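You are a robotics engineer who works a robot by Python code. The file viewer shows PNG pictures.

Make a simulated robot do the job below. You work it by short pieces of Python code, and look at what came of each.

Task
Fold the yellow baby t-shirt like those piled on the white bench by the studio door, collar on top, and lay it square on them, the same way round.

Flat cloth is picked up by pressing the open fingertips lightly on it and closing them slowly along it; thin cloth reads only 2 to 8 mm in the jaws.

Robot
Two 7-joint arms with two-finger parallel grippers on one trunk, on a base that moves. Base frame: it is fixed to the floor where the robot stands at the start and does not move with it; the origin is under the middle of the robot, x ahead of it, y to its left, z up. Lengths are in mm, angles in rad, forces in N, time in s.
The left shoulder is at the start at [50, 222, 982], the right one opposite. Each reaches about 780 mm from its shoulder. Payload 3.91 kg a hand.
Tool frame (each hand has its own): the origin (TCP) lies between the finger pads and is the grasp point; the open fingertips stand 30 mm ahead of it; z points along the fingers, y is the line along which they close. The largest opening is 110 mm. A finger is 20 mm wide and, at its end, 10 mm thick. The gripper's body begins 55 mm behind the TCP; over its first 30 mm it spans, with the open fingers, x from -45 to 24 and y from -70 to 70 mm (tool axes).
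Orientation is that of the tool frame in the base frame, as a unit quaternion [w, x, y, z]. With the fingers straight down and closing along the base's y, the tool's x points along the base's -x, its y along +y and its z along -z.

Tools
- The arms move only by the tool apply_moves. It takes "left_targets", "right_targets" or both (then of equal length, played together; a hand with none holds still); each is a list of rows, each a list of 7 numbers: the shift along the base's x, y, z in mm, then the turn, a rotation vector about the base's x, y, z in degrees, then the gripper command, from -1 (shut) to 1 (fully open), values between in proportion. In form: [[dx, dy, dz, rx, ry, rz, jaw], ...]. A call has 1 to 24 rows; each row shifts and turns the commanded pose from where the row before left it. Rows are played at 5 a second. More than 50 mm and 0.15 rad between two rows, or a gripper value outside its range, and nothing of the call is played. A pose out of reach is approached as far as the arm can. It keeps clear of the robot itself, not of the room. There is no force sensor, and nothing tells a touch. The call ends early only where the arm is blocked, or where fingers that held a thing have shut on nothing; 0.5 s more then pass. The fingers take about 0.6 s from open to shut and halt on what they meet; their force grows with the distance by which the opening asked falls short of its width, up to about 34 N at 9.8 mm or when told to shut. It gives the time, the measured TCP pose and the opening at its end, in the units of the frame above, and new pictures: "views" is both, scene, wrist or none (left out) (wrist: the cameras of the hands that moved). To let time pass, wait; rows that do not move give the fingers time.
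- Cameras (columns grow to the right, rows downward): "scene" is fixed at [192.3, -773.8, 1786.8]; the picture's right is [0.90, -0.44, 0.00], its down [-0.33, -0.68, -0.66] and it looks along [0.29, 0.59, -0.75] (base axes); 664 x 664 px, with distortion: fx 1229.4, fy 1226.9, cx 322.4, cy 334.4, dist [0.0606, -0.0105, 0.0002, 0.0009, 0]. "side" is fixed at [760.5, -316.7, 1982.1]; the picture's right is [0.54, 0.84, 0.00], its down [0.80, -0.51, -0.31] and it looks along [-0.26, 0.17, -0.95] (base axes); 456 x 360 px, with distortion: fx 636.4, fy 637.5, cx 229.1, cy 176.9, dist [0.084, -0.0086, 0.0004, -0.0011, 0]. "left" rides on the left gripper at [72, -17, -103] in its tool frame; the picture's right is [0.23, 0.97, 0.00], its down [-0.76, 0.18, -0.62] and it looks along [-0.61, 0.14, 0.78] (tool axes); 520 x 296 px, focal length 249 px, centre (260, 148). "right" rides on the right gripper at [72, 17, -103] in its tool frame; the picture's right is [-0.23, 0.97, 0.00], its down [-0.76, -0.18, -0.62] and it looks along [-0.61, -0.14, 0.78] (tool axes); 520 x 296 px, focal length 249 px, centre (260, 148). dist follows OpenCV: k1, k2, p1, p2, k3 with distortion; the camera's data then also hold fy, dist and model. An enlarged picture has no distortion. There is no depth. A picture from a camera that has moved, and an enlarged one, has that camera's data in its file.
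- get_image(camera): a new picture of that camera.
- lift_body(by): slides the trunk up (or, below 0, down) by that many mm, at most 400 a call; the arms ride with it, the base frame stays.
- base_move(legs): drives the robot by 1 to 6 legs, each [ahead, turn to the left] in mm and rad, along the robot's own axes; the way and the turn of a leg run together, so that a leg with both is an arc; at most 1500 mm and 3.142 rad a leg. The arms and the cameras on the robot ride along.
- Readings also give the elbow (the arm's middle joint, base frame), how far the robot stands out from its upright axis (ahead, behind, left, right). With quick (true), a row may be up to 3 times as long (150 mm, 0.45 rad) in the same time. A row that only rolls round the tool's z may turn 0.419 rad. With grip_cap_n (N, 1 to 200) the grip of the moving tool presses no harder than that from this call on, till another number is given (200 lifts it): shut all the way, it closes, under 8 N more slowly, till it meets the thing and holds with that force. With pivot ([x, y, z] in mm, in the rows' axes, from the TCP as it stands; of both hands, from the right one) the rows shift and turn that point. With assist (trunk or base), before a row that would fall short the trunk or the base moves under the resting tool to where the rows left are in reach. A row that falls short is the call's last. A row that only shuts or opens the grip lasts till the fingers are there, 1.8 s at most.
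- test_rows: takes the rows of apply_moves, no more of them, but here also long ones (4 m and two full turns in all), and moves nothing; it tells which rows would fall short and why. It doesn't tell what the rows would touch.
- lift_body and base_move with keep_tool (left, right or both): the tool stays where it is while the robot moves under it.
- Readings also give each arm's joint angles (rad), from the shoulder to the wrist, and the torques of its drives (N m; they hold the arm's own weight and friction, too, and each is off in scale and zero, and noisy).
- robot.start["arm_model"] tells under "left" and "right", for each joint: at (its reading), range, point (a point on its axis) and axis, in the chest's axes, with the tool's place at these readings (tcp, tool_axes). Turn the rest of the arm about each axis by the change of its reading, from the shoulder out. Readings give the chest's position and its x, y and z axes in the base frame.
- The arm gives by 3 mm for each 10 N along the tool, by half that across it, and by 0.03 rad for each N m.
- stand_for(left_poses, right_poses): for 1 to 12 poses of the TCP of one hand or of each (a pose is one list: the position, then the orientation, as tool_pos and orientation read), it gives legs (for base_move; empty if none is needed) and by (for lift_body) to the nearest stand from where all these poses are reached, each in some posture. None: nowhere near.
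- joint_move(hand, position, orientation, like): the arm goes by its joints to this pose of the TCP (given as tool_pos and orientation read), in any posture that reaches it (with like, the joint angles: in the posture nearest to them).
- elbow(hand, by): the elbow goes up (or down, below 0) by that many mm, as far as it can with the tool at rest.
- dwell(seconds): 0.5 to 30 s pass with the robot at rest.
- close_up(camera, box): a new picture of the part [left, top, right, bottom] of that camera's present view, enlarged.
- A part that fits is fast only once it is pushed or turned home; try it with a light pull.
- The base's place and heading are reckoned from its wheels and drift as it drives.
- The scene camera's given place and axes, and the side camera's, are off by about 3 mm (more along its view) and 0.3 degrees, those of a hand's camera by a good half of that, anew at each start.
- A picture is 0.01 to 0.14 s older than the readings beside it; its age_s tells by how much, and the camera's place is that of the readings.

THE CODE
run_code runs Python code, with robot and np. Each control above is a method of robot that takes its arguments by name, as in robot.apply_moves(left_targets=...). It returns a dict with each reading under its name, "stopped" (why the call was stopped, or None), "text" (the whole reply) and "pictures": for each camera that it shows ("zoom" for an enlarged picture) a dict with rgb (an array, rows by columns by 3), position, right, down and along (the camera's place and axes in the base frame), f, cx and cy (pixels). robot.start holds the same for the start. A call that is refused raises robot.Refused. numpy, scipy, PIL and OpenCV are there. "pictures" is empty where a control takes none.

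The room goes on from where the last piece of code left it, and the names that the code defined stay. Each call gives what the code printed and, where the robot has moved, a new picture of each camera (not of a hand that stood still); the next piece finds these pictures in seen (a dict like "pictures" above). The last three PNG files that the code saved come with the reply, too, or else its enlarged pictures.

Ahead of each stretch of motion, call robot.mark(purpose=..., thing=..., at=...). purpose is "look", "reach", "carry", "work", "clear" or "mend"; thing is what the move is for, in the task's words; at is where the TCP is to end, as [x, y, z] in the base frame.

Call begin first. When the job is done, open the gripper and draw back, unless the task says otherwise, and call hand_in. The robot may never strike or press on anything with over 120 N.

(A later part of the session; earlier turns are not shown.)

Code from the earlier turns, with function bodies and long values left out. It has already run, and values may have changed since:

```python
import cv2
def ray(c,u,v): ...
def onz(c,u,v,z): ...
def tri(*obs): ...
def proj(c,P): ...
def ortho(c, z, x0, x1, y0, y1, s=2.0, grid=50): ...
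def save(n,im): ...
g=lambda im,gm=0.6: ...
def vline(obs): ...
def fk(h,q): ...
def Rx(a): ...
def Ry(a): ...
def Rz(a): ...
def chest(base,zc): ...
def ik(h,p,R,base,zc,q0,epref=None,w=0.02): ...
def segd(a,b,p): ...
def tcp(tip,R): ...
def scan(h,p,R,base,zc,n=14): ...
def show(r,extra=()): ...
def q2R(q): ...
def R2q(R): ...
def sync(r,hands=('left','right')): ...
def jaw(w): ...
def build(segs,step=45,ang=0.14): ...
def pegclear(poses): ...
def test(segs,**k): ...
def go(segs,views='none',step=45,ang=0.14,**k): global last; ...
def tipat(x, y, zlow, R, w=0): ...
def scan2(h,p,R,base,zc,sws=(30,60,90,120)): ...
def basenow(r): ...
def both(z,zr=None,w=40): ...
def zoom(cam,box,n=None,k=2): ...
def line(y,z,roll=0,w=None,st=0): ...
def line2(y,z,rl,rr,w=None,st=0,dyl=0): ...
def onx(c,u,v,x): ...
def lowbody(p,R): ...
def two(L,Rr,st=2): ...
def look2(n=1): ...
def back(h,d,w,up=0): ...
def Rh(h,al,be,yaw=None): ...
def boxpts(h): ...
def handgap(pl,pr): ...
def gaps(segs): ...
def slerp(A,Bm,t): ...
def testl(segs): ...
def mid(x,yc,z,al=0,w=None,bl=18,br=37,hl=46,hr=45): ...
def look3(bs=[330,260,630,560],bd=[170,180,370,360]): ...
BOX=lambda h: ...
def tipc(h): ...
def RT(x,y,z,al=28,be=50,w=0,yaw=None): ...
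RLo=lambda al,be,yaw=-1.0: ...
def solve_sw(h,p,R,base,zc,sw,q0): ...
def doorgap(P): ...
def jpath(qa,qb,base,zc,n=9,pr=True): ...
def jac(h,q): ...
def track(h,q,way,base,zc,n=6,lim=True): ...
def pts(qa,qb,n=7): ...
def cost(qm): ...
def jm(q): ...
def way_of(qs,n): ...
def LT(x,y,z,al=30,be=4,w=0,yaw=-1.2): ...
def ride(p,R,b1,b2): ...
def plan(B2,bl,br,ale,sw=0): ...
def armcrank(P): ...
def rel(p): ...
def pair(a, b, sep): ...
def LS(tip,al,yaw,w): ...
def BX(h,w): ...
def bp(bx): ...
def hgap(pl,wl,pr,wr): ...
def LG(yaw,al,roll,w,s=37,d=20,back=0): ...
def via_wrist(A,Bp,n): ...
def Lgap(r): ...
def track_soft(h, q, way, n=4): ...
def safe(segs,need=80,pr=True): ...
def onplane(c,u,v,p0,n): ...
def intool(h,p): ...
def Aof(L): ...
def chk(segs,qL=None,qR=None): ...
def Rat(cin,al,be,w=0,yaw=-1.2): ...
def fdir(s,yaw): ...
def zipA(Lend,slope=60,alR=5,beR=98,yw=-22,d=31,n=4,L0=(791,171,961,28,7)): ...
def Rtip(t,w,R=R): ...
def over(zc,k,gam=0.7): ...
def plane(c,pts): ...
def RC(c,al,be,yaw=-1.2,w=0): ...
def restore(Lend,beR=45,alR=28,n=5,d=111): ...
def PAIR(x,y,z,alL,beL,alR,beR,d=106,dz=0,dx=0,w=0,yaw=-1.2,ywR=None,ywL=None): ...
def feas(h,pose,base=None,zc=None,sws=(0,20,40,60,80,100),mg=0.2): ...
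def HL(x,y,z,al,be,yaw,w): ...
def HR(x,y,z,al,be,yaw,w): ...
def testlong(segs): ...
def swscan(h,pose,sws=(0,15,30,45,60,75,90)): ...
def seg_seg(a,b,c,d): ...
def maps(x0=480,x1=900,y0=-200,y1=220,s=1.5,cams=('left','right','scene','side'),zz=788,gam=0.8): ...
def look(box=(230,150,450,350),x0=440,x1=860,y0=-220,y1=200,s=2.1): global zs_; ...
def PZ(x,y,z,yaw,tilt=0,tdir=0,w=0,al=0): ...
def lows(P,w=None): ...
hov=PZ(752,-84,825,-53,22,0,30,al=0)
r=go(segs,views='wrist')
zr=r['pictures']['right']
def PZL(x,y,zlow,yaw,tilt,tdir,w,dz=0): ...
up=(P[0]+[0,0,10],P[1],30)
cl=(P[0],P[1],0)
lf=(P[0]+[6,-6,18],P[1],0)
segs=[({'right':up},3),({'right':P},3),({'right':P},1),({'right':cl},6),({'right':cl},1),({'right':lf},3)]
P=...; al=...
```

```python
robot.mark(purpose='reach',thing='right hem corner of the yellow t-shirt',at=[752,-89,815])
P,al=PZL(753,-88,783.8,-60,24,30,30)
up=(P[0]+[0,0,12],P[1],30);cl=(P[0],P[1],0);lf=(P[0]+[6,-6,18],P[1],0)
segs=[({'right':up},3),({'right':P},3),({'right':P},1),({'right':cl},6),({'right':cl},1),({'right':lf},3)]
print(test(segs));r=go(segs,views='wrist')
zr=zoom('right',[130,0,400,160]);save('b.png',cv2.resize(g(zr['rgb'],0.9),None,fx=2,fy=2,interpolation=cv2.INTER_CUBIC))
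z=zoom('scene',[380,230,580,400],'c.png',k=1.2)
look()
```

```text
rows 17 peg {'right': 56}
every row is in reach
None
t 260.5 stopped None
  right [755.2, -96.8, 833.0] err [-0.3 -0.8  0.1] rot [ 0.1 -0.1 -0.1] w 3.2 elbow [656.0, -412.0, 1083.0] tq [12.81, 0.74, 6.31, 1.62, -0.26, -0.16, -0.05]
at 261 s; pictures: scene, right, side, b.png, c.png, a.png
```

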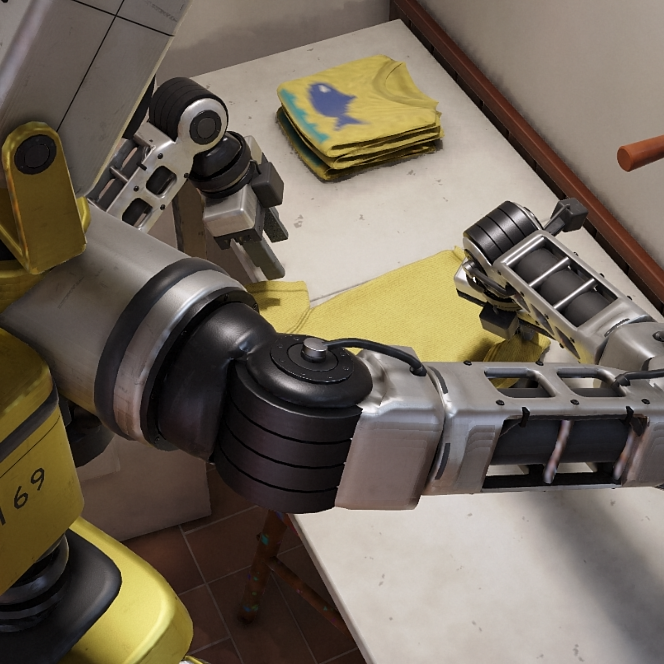

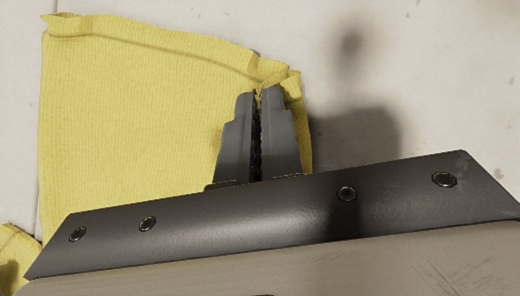

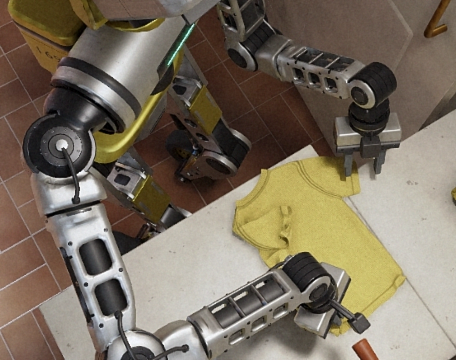

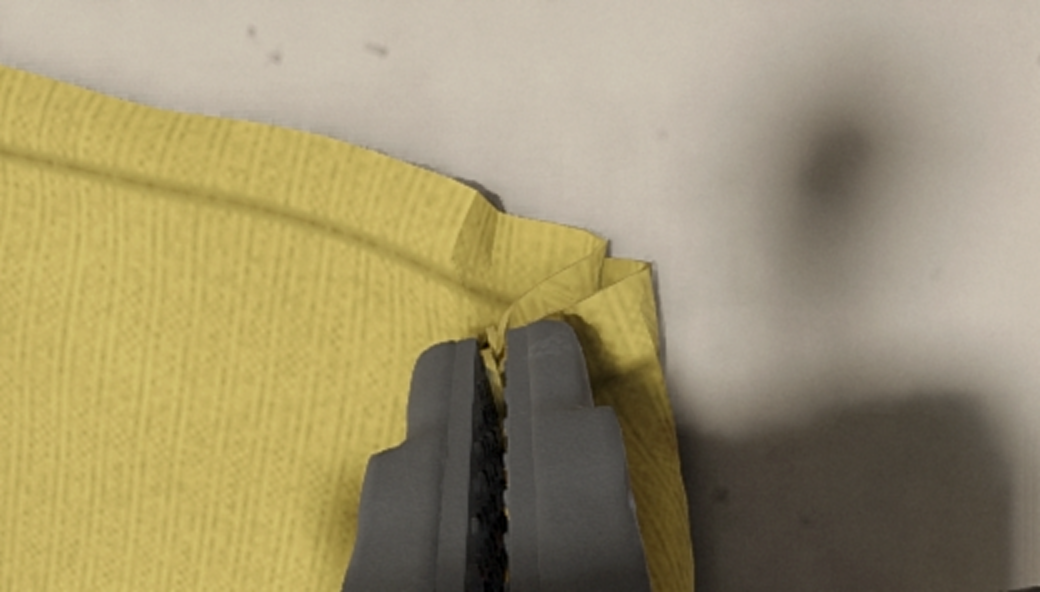

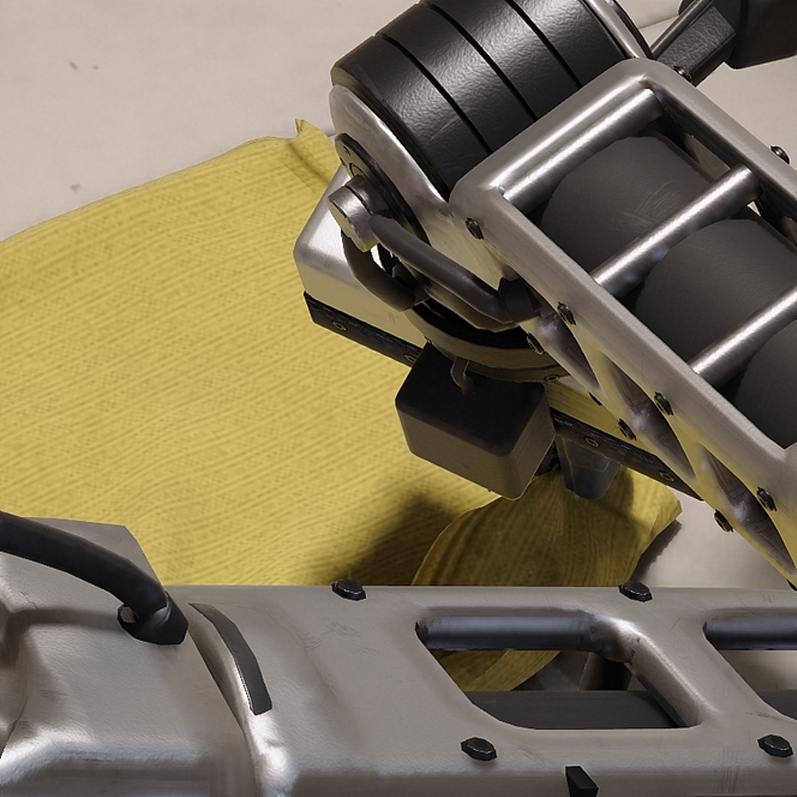

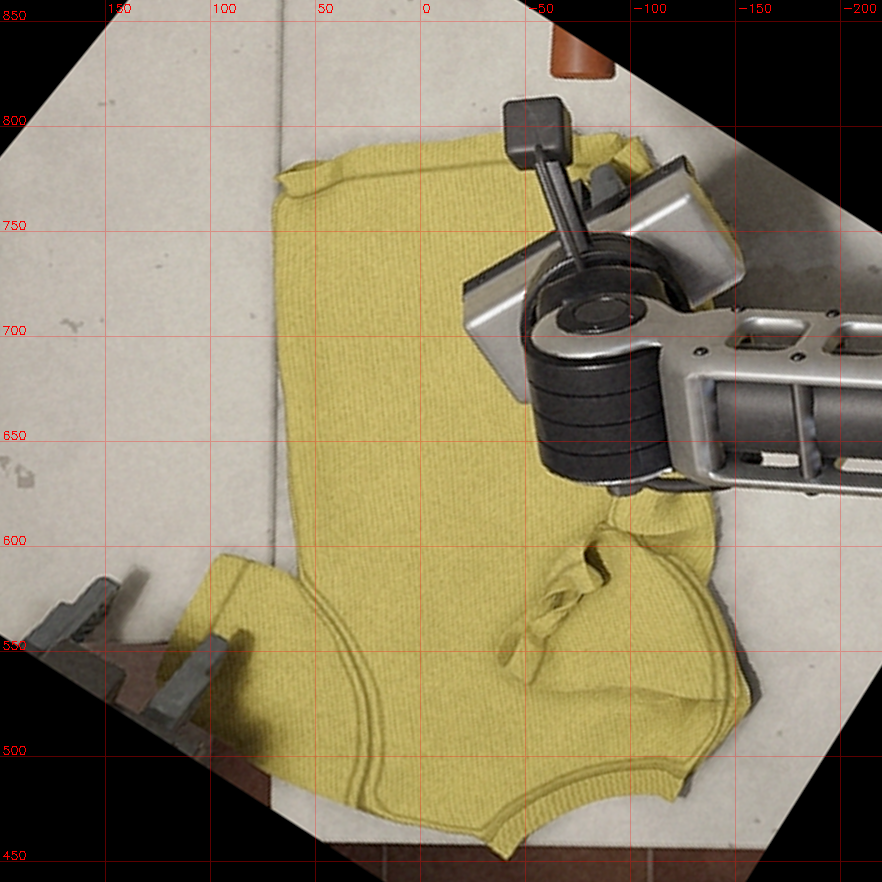

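```python
robot.mark(purpose='work',thing='right side flap of the yellow t-shirt, drawn straight',at=[772,-106,826])
M,_=PZL(770,-103,803,-73,25,17,0,dz=0)
E,_=PZL(779,-108,794,-85,26,5,0,dz=0.8)
segs=[({'right':M},4),({'right':E},4)]
chk(segs);print(test(segs),E[0]+30*E[1][:,2]);r=go(segs,views='wrist')
zr=zoom('right',[130,0,400,160]);save('b.png',cv2.resize(g(zr['rgb'],0.9),None,fx=2,fy=2,interpolation=cv2.INTER_CUBIC))
z=zoom('scene',[380,230,580,400],'c.png',k=1.2)
look()
```

```text
L [ 0.22 -0.07 -0.2   1.94  0.21 -1.84 -0.72] el [253.  61. 886.] door (187, 225) m 0 | R [ 1.16  0.71 -1.58  1.7  -2.36  1.22  1.35] crank 134 peg 53 m 0 low 864.5 hg (239, 170)
L [ 0.22 -0.07 -0.2   1.94  0.21 -1.84 -0.72] el [253.  61. 886.] door (187, 225) m 0 | R [ 1.16  0.61 -1.58  1.6  -2.39  1.4   1.56] crank 137 peg 58 m 0 low 848.6 hg (242, 156)
rows 8 peg {'right': 53}
every row is in reach
None [ 787.25 -111.3   798.7 ]
t 262.5 stopped None
  right [773.7, -110.5, 826.0] err [-0.3 -1.1  0.5] rot [-0.2 -0.2  0. ] w 3.0 elbow [657.0, -376.0, 1067.0] tq [13.1, 0.26, 5.79, 1.23, -0.42, -0.07, -0.05]
at 263 s; pictures: scene, right, side, b.png, c.png, a.png
```

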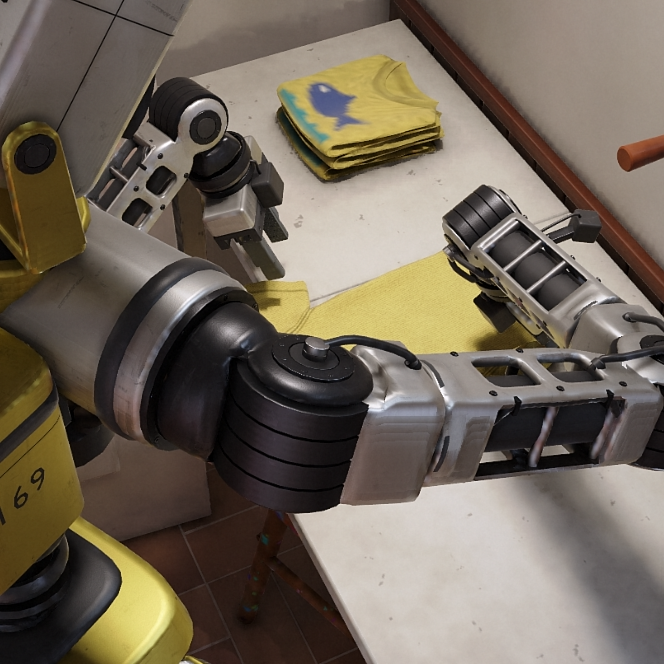

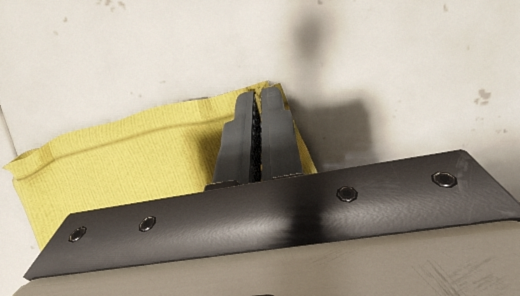

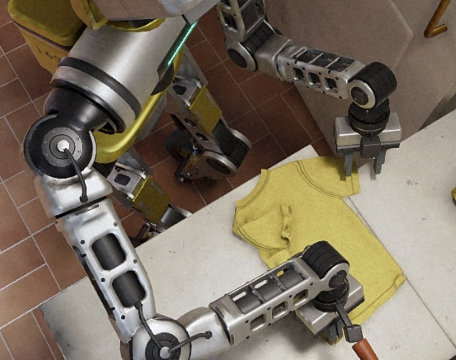

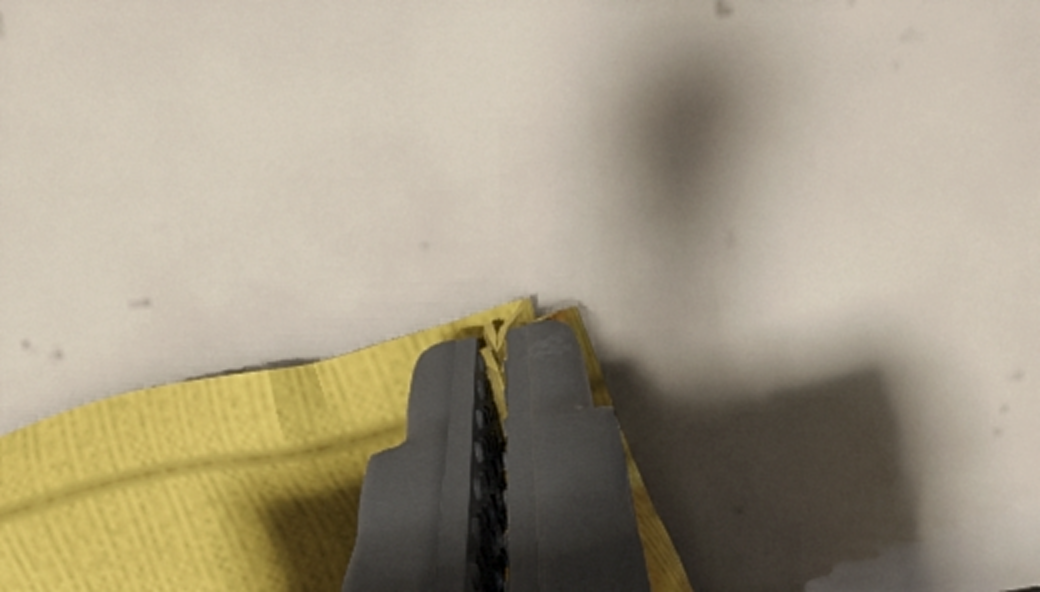

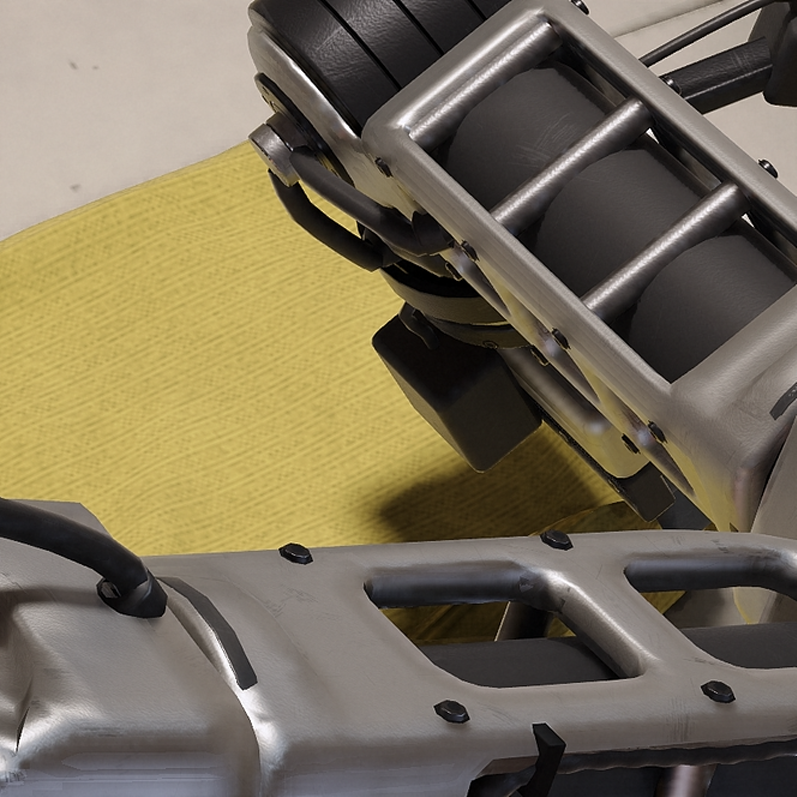

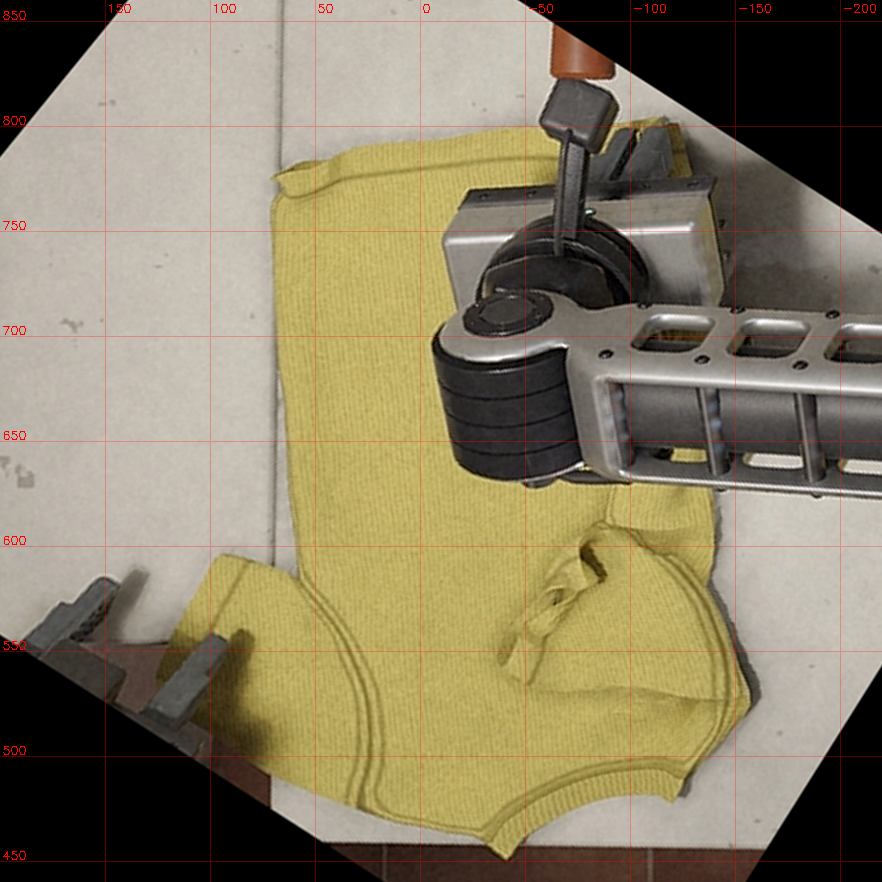

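```python
R1,_=PZL(779,-95,793,-85,26,5,34,dz=3);R2,_=PZL(776,-86,815,-86,22,4,34,dz=1);R3,_=PZL(764,56,818,-88,10,2,32,dz=0)
RP,_=PZL(762,59,781.6,-88,10,2,32,dz=0.8)
LP,alL=PZL(568,92,781.6,60,18,-30,38,dz=-0.8)
print(alL,lows(LP),lows(RP))
L1=PZ(566,62,842,75,18,-20,0,al=-3);R4=PZ(764,42,815,-88,10,2,0,al=-3)
L2=PZ(567,0,856,92,18,-10,0,al=3);R5=PZ(766,20,815,-88,10,2,0,al=-8)
L3=PZ(570,-54,803,108,16,0,0,al=12);R6=PZ(768,0,797,-88,10,2,0,al=-15)
segs=[({'right':R1},3),({'right':R2},2),({'right':R3},5),({'right':RP,'left':LP},4),({'right':R4,'left':L1},4),({'right':R5,'left':L2},4),({'right':R6,'left':L3},4)]
chk(segs);
```

```text
-1.0 [[556.4, 72.1, 782.3], [579.6, 111.8, 781.6]] [[761.3, 79.0, 781.6], [762.6, 39.0, 782.3]]
L [ 0.22 -0.07 -0.2   1.94  0.21 -1.84 -0.72] el [253.  61. 886.] door (187, 225) m 0 | R [ 1.15  0.59 -1.56  1.58 -2.4   1.39  1.55] crank 137 peg 59 m 0 low 850.1 hg (225, 151)
L [ 0.22 -0.07 -0.2   1.94  0.21 -1.84 -0.72] el [253.  61. 886.] door (187, 225) m 0 | R [ 1.18  0.6  -1.51  1.58 -2.29  1.39  1.49] crank 119 peg 40 m 0 low 879.2 hg (230, 168)
L [ 0.22 -0.07 -0.2   1.94  0.21 -1.84 -0.72] el [253.  61. 886.] door (187, 225) m 0 | R [ 1.25  0.04 -1.42  0.8  -2.06  1.38  1.24] crank 144 peg 119 m 0 low 895.5 hg (167, 118)
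L [ 0.22 -0.1  -0.23  1.79  0.19 -1.8  -0.71] el [257.  52. 887.] door (206, 234) m 0 | R [ 1.2  -0.01 -1.44  0.68 -2.08  1.31  1.2 ] crank 156 peg 125 m 0 low 858.3 hg (159, 103)
L [ 0.43  0.24 -0.6   1.95  0.58 -1.81  0.05] el [259. 161. 913.] door (196, 258) m 0 | R [ 1.21  0.17 -1.42  1.01 -2.07  1.36  1.31] crank 132 peg 97 m 0 low 887.1 hg (166, 104)
L [ 0.63  0.22 -1.    2.    0.52 -1.84  0.73] el [305. 172. 941.] door (199, 290) m 0 | R [ 1.17  0.32 -1.39  1.2  -2.08  1.3   1.33] crank 115 peg 57 m 0 low 880.3 hg (168, 111)
L [ 0.79  0.04 -1.37  1.71  0.5  -1.84  1.28] el [362. 136. 965.] door (197, 280) m 0 | R [ 1.09  0.45 -1.37  1.32 -2.08  1.15  1.31] crank 106 peg 23 m 0 low 851.9 hg (172, 103)
at 263 s; pictures: none, as the robot has not moved
```

```python
robot.mark(purpose='reach',thing='left hem corner of the yellow t-shirt',at=[755,58,848])
R3,_=PZL(760,56,818,-88,16,2,32,dz=0)
segs=[({'right':R1},4),({'right':R2},2),({'right':R3},6)]
print(test(segs));r=go(segs,views='wrist')
zr=r['pictures']['right'];zr=zoom('right',[130,0,400,170])
save('c.png',g(ortho(zr,782,700,820,0,120,s=6,grid=20),0.8))
z=zoom('scene',[380,210,580,400],'b.png',k=1.2)
look()
```

```text
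rows 12 peg {'right': 40}
every row is in reach
None
t 265.6 stopped None
  right [760.2, 55.0, 849.2] err [-0.2 -1.  -0.1] rot [-0.1 -0.1  0.1] w 31.0 elbow [632.0, -222.0, 1076.0] tq [15.97, -1.11, 4.96, 1.84, -0.32, -0.16, 0.0]
at 266 s; pictures: scene, right, side, c.png, b.png, a.png
```

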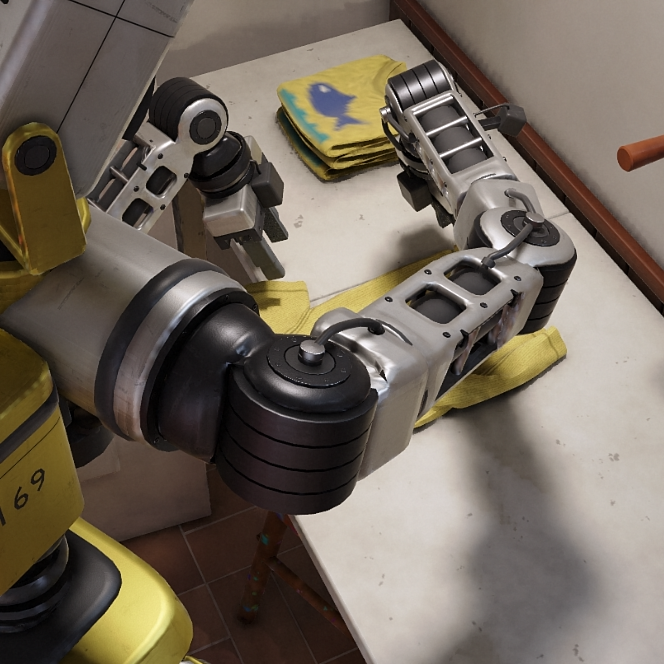

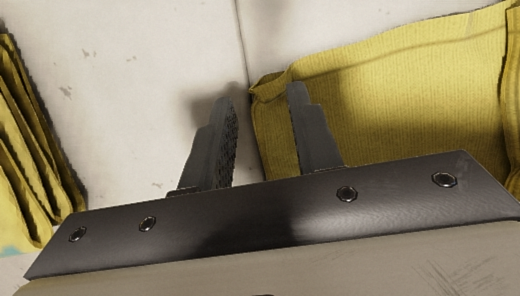

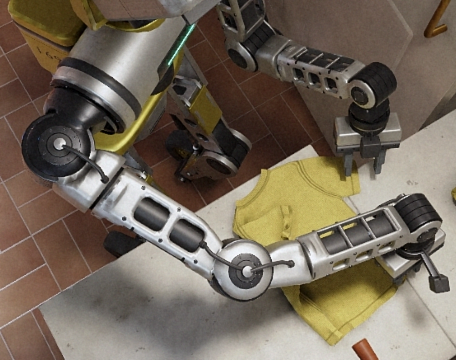

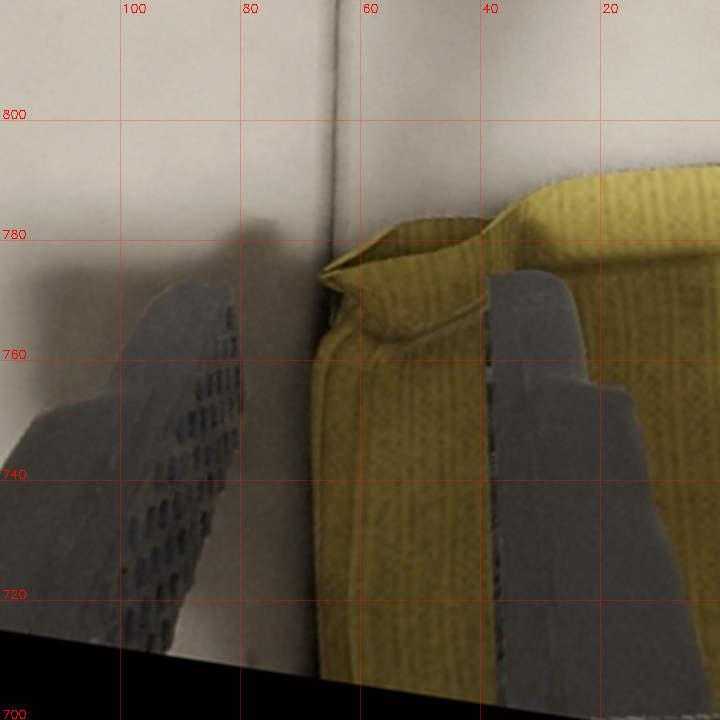

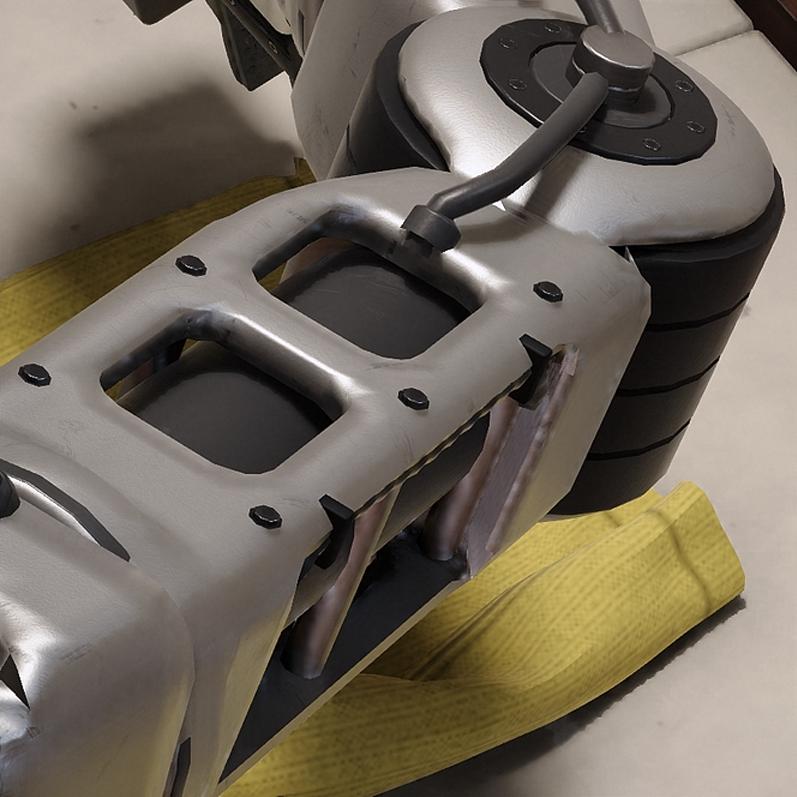

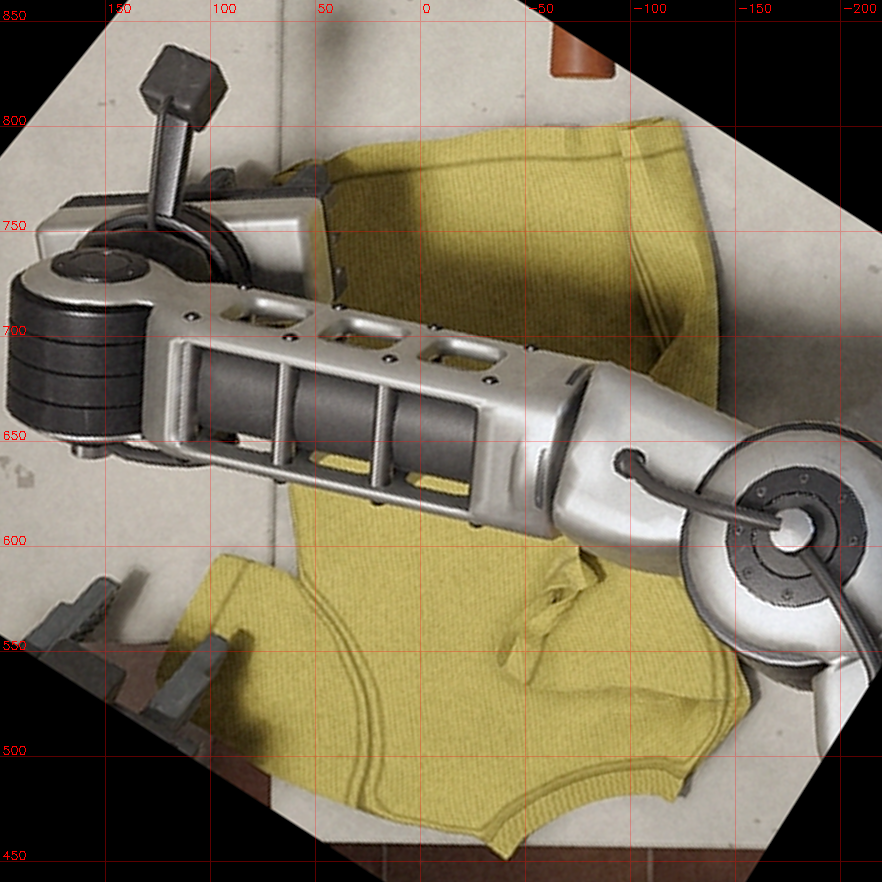

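```python
z=zoom('scene',[410,300,590,440],'b.png',k=1.6)
zr=zoom('right',[380,0,520,220]);save('c.png',cv2.resize(g(zr['rgb'],0.7),None,fx=3,fy=3,interpolation=cv2.INTER_CUBIC))
zl=zoom('side',[270,260,370,350]);save('a.png',cv2.resize(g(zl['rgb'],0.8),None,fx=2,fy=2,interpolation=cv2.INTER_CUBIC))
```

```text
at 266 s; pictures: b.png, c.png, a.png
```

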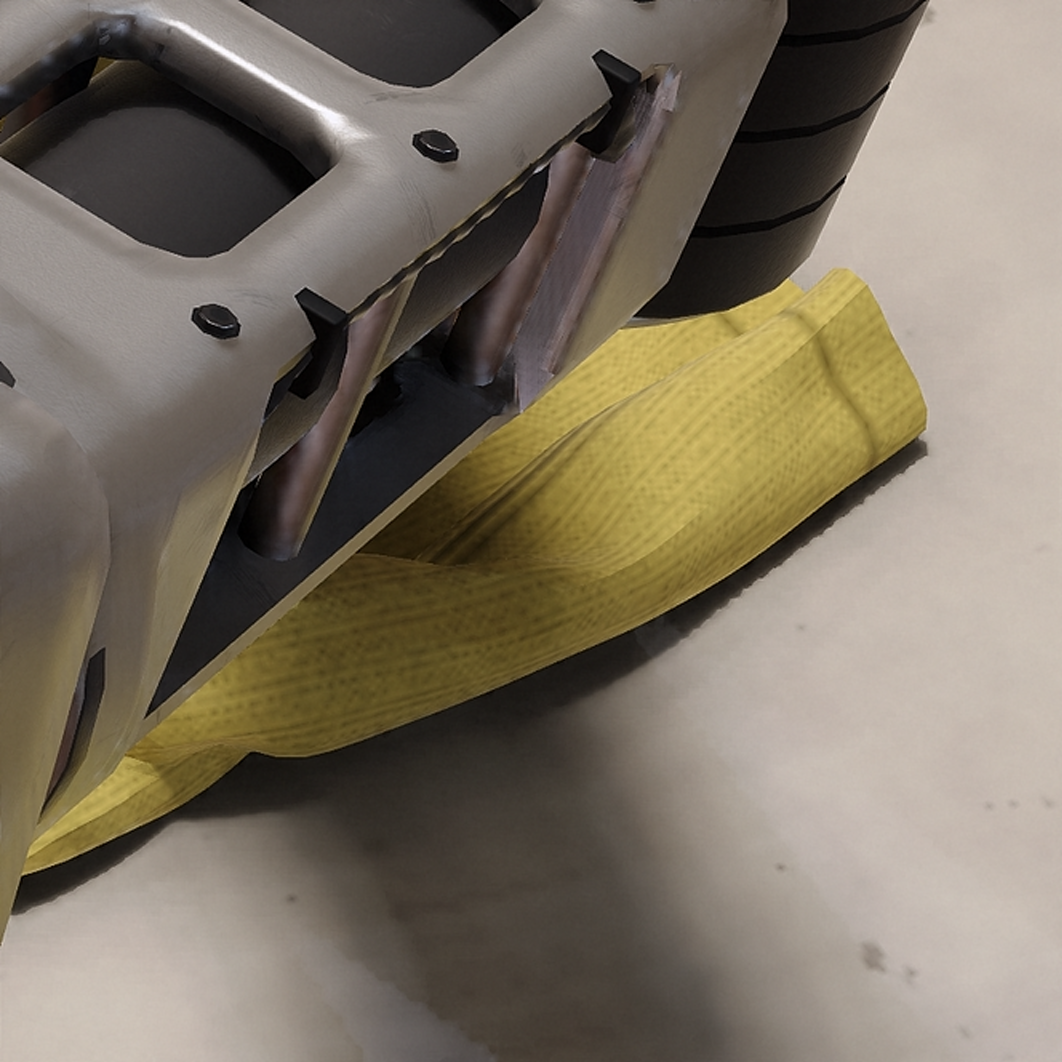

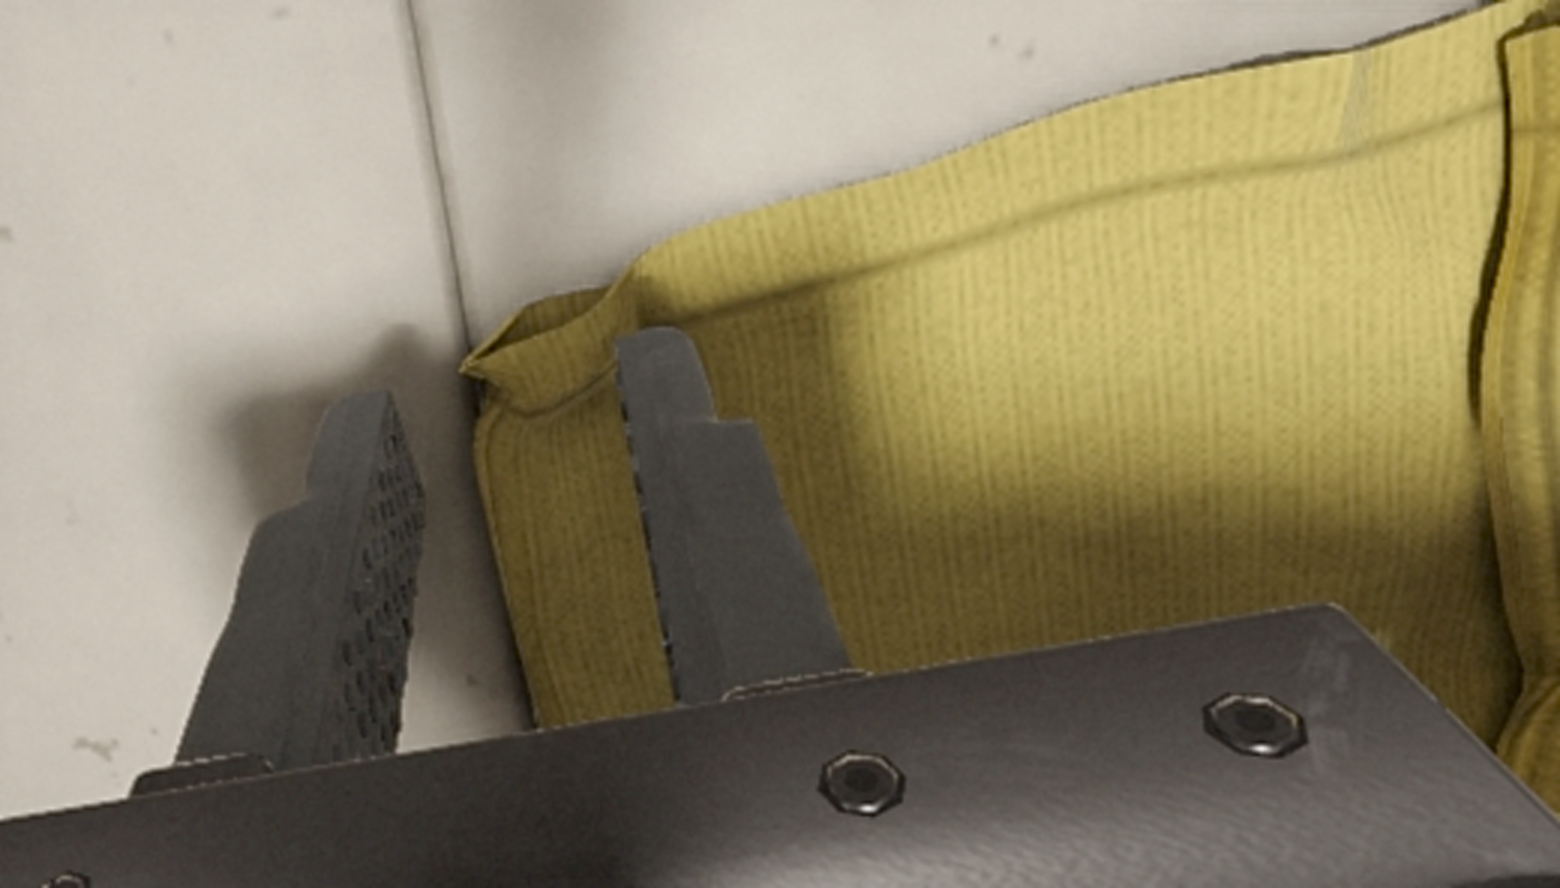

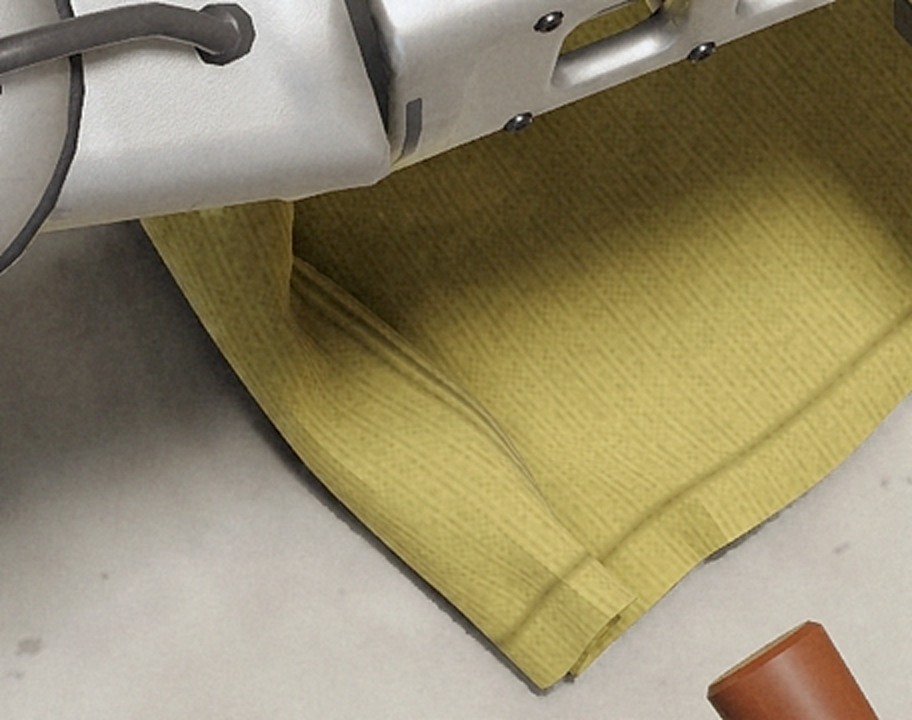

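```python
robot.mark(purpose='reach',thing='left cuff and left hem corner of the yellow t-shirt',at=[565,98,812])
RP,_=PZL(753,57.5,781.4,-88,16,2,33,dz=0.8)
LP,alL=PZL(566.5,97.5,781.4,60,18,-30,37,dz=-0.8)
U=lambda P,d,w=None:(P[0]+np.array(d,float),P[1],P[2] if w is None else w)
segs=[({'right':U(RP,[0,0,10]),'left':U(LP,[0,0,10])},3),({'right':RP,'left':LP},3),({'right':RP,'left':LP},1),({'right':U(RP,[0,0,0],0),'left':U(LP,[0,0,0],0)},7),({'right':U(RP,[0,0,0],0),'left':U(LP,[0,0,0],0)},1),({'right':U(RP,[0,-8,14],0),'left':U(LP,[-2,-14,24],0)},3)]
chk([segs[1],segs[-1]])
if safe(segs):
    r=go(segs,views='wrist')
    zr=zoom('right',[130,0,400,160]);zl=zoom('left',[120,0,390,160])
    save('b.png',np.vstack([g(zr['rgb'],0.8),g(zl['rgb'],0.8)]))
    look()
```

```text
L [ 0.22 -0.09 -0.22  1.79  0.2  -1.8  -0.72] el [256.  55. 887.] door (200, 229) m 0 | R [ 1.18  0.05 -1.5   0.88 -2.19  1.32  1.38] crank 163 peg 137 m 0 low 852.2 hg (147, 81)
L [ 0.28  0.05 -0.38  1.85  0.36 -1.83 -0.51] el [254.  96. 891.] door (206, 243) m 0 | R [ 1.2   0.1  -1.49  0.97 -2.18  1.36  1.4 ] crank 155 peg 128 m 0 low 866.2 hg (153, 78)
door [(200, 229), (200, 229), (200, 229), (200, 229), (200, 229), (206, 243)] j6 [-1.83, -1.8, -1.8, -1.8, -1.8, -1.83] miss 0 every row is in reach peg {'left': 312, 'right': 128}
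t 280.6 stopped None
  left [562.3, 81.2, 837.0] err [ 0.2  0.4 -0.1] rot [-0.1  0.1 -0.2] w 3.0 elbow [261.0, 62.0, 889.0] tq [5.64, -1.81, 0.08, 4.0, 0.23, 0.17, -0.13]
  right [753.2, 44.7, 827.3] err [-0.3 -1.5  0.1] rot [-0.1  0.  -0.1] w 2.8 elbow [630.0, -227.0, 1066.0] tq [16.23, -1.72, 4.78, 1.09, -0.25, -0.07, -0.06]
at 281 s; pictures: scene, right, left, side, b.png, a.png
```

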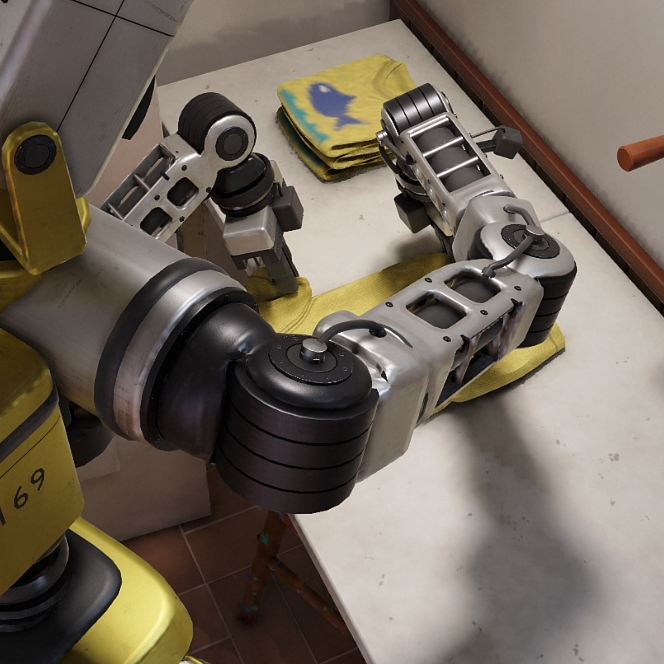

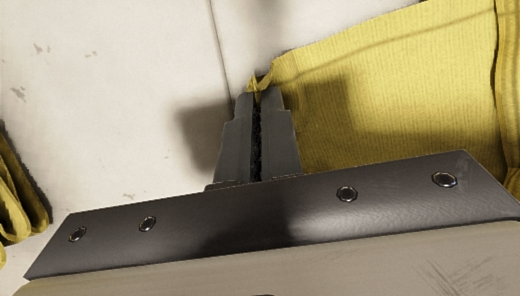

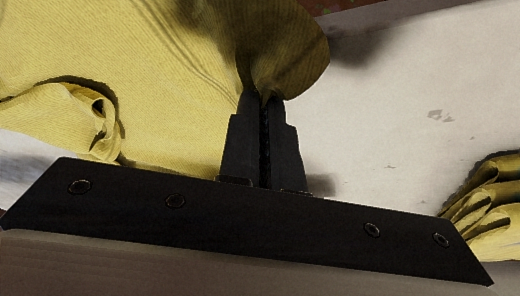

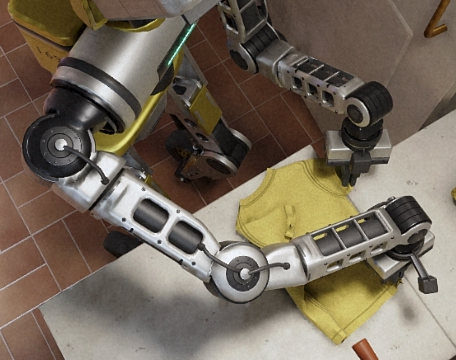

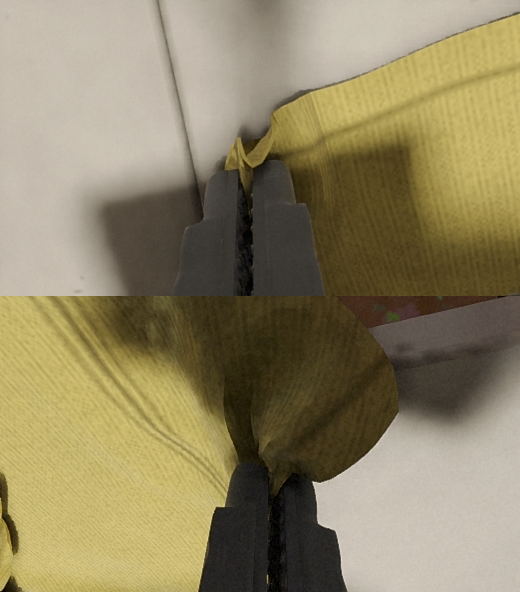

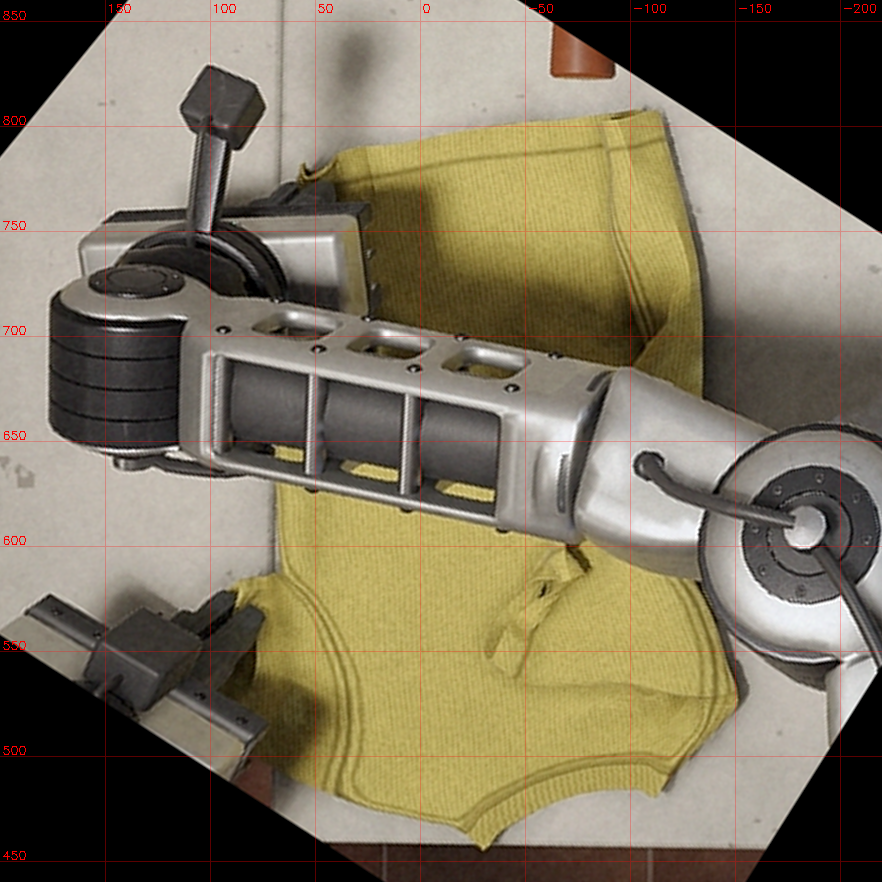

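```python
robot.mark(purpose='work',thing='left side of the yellow t-shirt, folded in',at=[562,-50,832])
print(tipc('left'),tipc('right'))
segs=[({'left':PZ(568,54,840,72,18,-22,0,al=-2),'right':PZ(765,40,808,-88,17,2,0,al=1)},3),
({'left':PZ(567,12,852,86,18,-12,0,al=2),'right':PZ(767,27,811,-88,19,2,0,al=-4)},3),
({'left':PZ(568,-24,835,98,17,-5,0,al=7),'right':PZ(769,14,805,-87,21,2,0,al=-9)},3),
({'left':PZ(569,-46,804,108,16,0,0,al=12),'right':PZ(771,7,797,-86,22,2,0,al=-13)},4)]
chk(segs)
if safe(segs):
    r=go(segs,views='wrist')
    save('b.png',cv2.resize(np.vstack([g(r['pictures']['right']['rgb'],0.8),g(r['pictures']['left']['rgb'],0.7)]),None,fx=1.7,fy=1.7,interpolation=cv2.INTER_CUBIC))
    look()
```

```text
[569.85  75.75 808.6 ] [761.8  45.8 798.4]
L [ 0.36  0.13 -0.53  1.95  0.45 -1.87 -0.09] el [262. 125. 901.] door (216, 269) m 0 | R [ 1.21  0.14 -1.5   1.04 -2.19  1.38  1.42] crank 150 peg 121 m 0 low 874.9 hg (153, 78)
L [ 0.49  0.17 -0.83  2.    0.41 -1.87  0.45] el [284. 145. 917.] door (227, 308) m 0 | R [ 1.19  0.26 -1.49  1.22 -2.23  1.32  1.48] crank 141 peg 97 m 0 low 871.8 hg (155, 81)
L [ 0.65  0.13 -1.13  1.9   0.42 -1.87  0.92] el [323. 151. 941.] door (204, 295) m 0 | R [ 1.16  0.37 -1.5   1.36 -2.29  1.23  1.5 ] crank 138 peg 79 m 0 low 857.4 hg (158, 73)
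L [ 0.72  0.04 -1.29  1.73  0.43 -1.87  1.21] el [349. 131. 951.] door (207, 292) m 0 | R [ 1.13  0.44 -1.5   1.41 -2.32  1.14  1.49] crank 138 peg 70 m 0 low 843.3 hg (161, 62)
door [(216, 269), (227, 308), (204, 295), (207, 292)] j6 [-1.87, -1.87, -1.87, -1.87] miss 0 every row is in reach peg {'left': 214, 'right': 70}
t 285.9 stopped None
  left [562.1, -52.0, 833.2] err [-0.7 -0.1  0.5] rot [ 0.1  0.1 -0.1] w 3.0 elbow [408.0, 173.0, 1050.0] tq [6.59, -0.67, 3.53, 1.58, -0.18, -0.08, -0.04]
  right [760.1, -1.3, 824.7] err [-0.4 -1.2  0.5] rot [ 0.2 -0.   0.1] w 2.8 elbow [652.0, -327.0, 1053.0] tq [14.41, -0.39, 6.19, 1.51, -0.31, -0.33, -0.05]
at 286 s; pictures: scene, right, left, side, b.png, a.png
```

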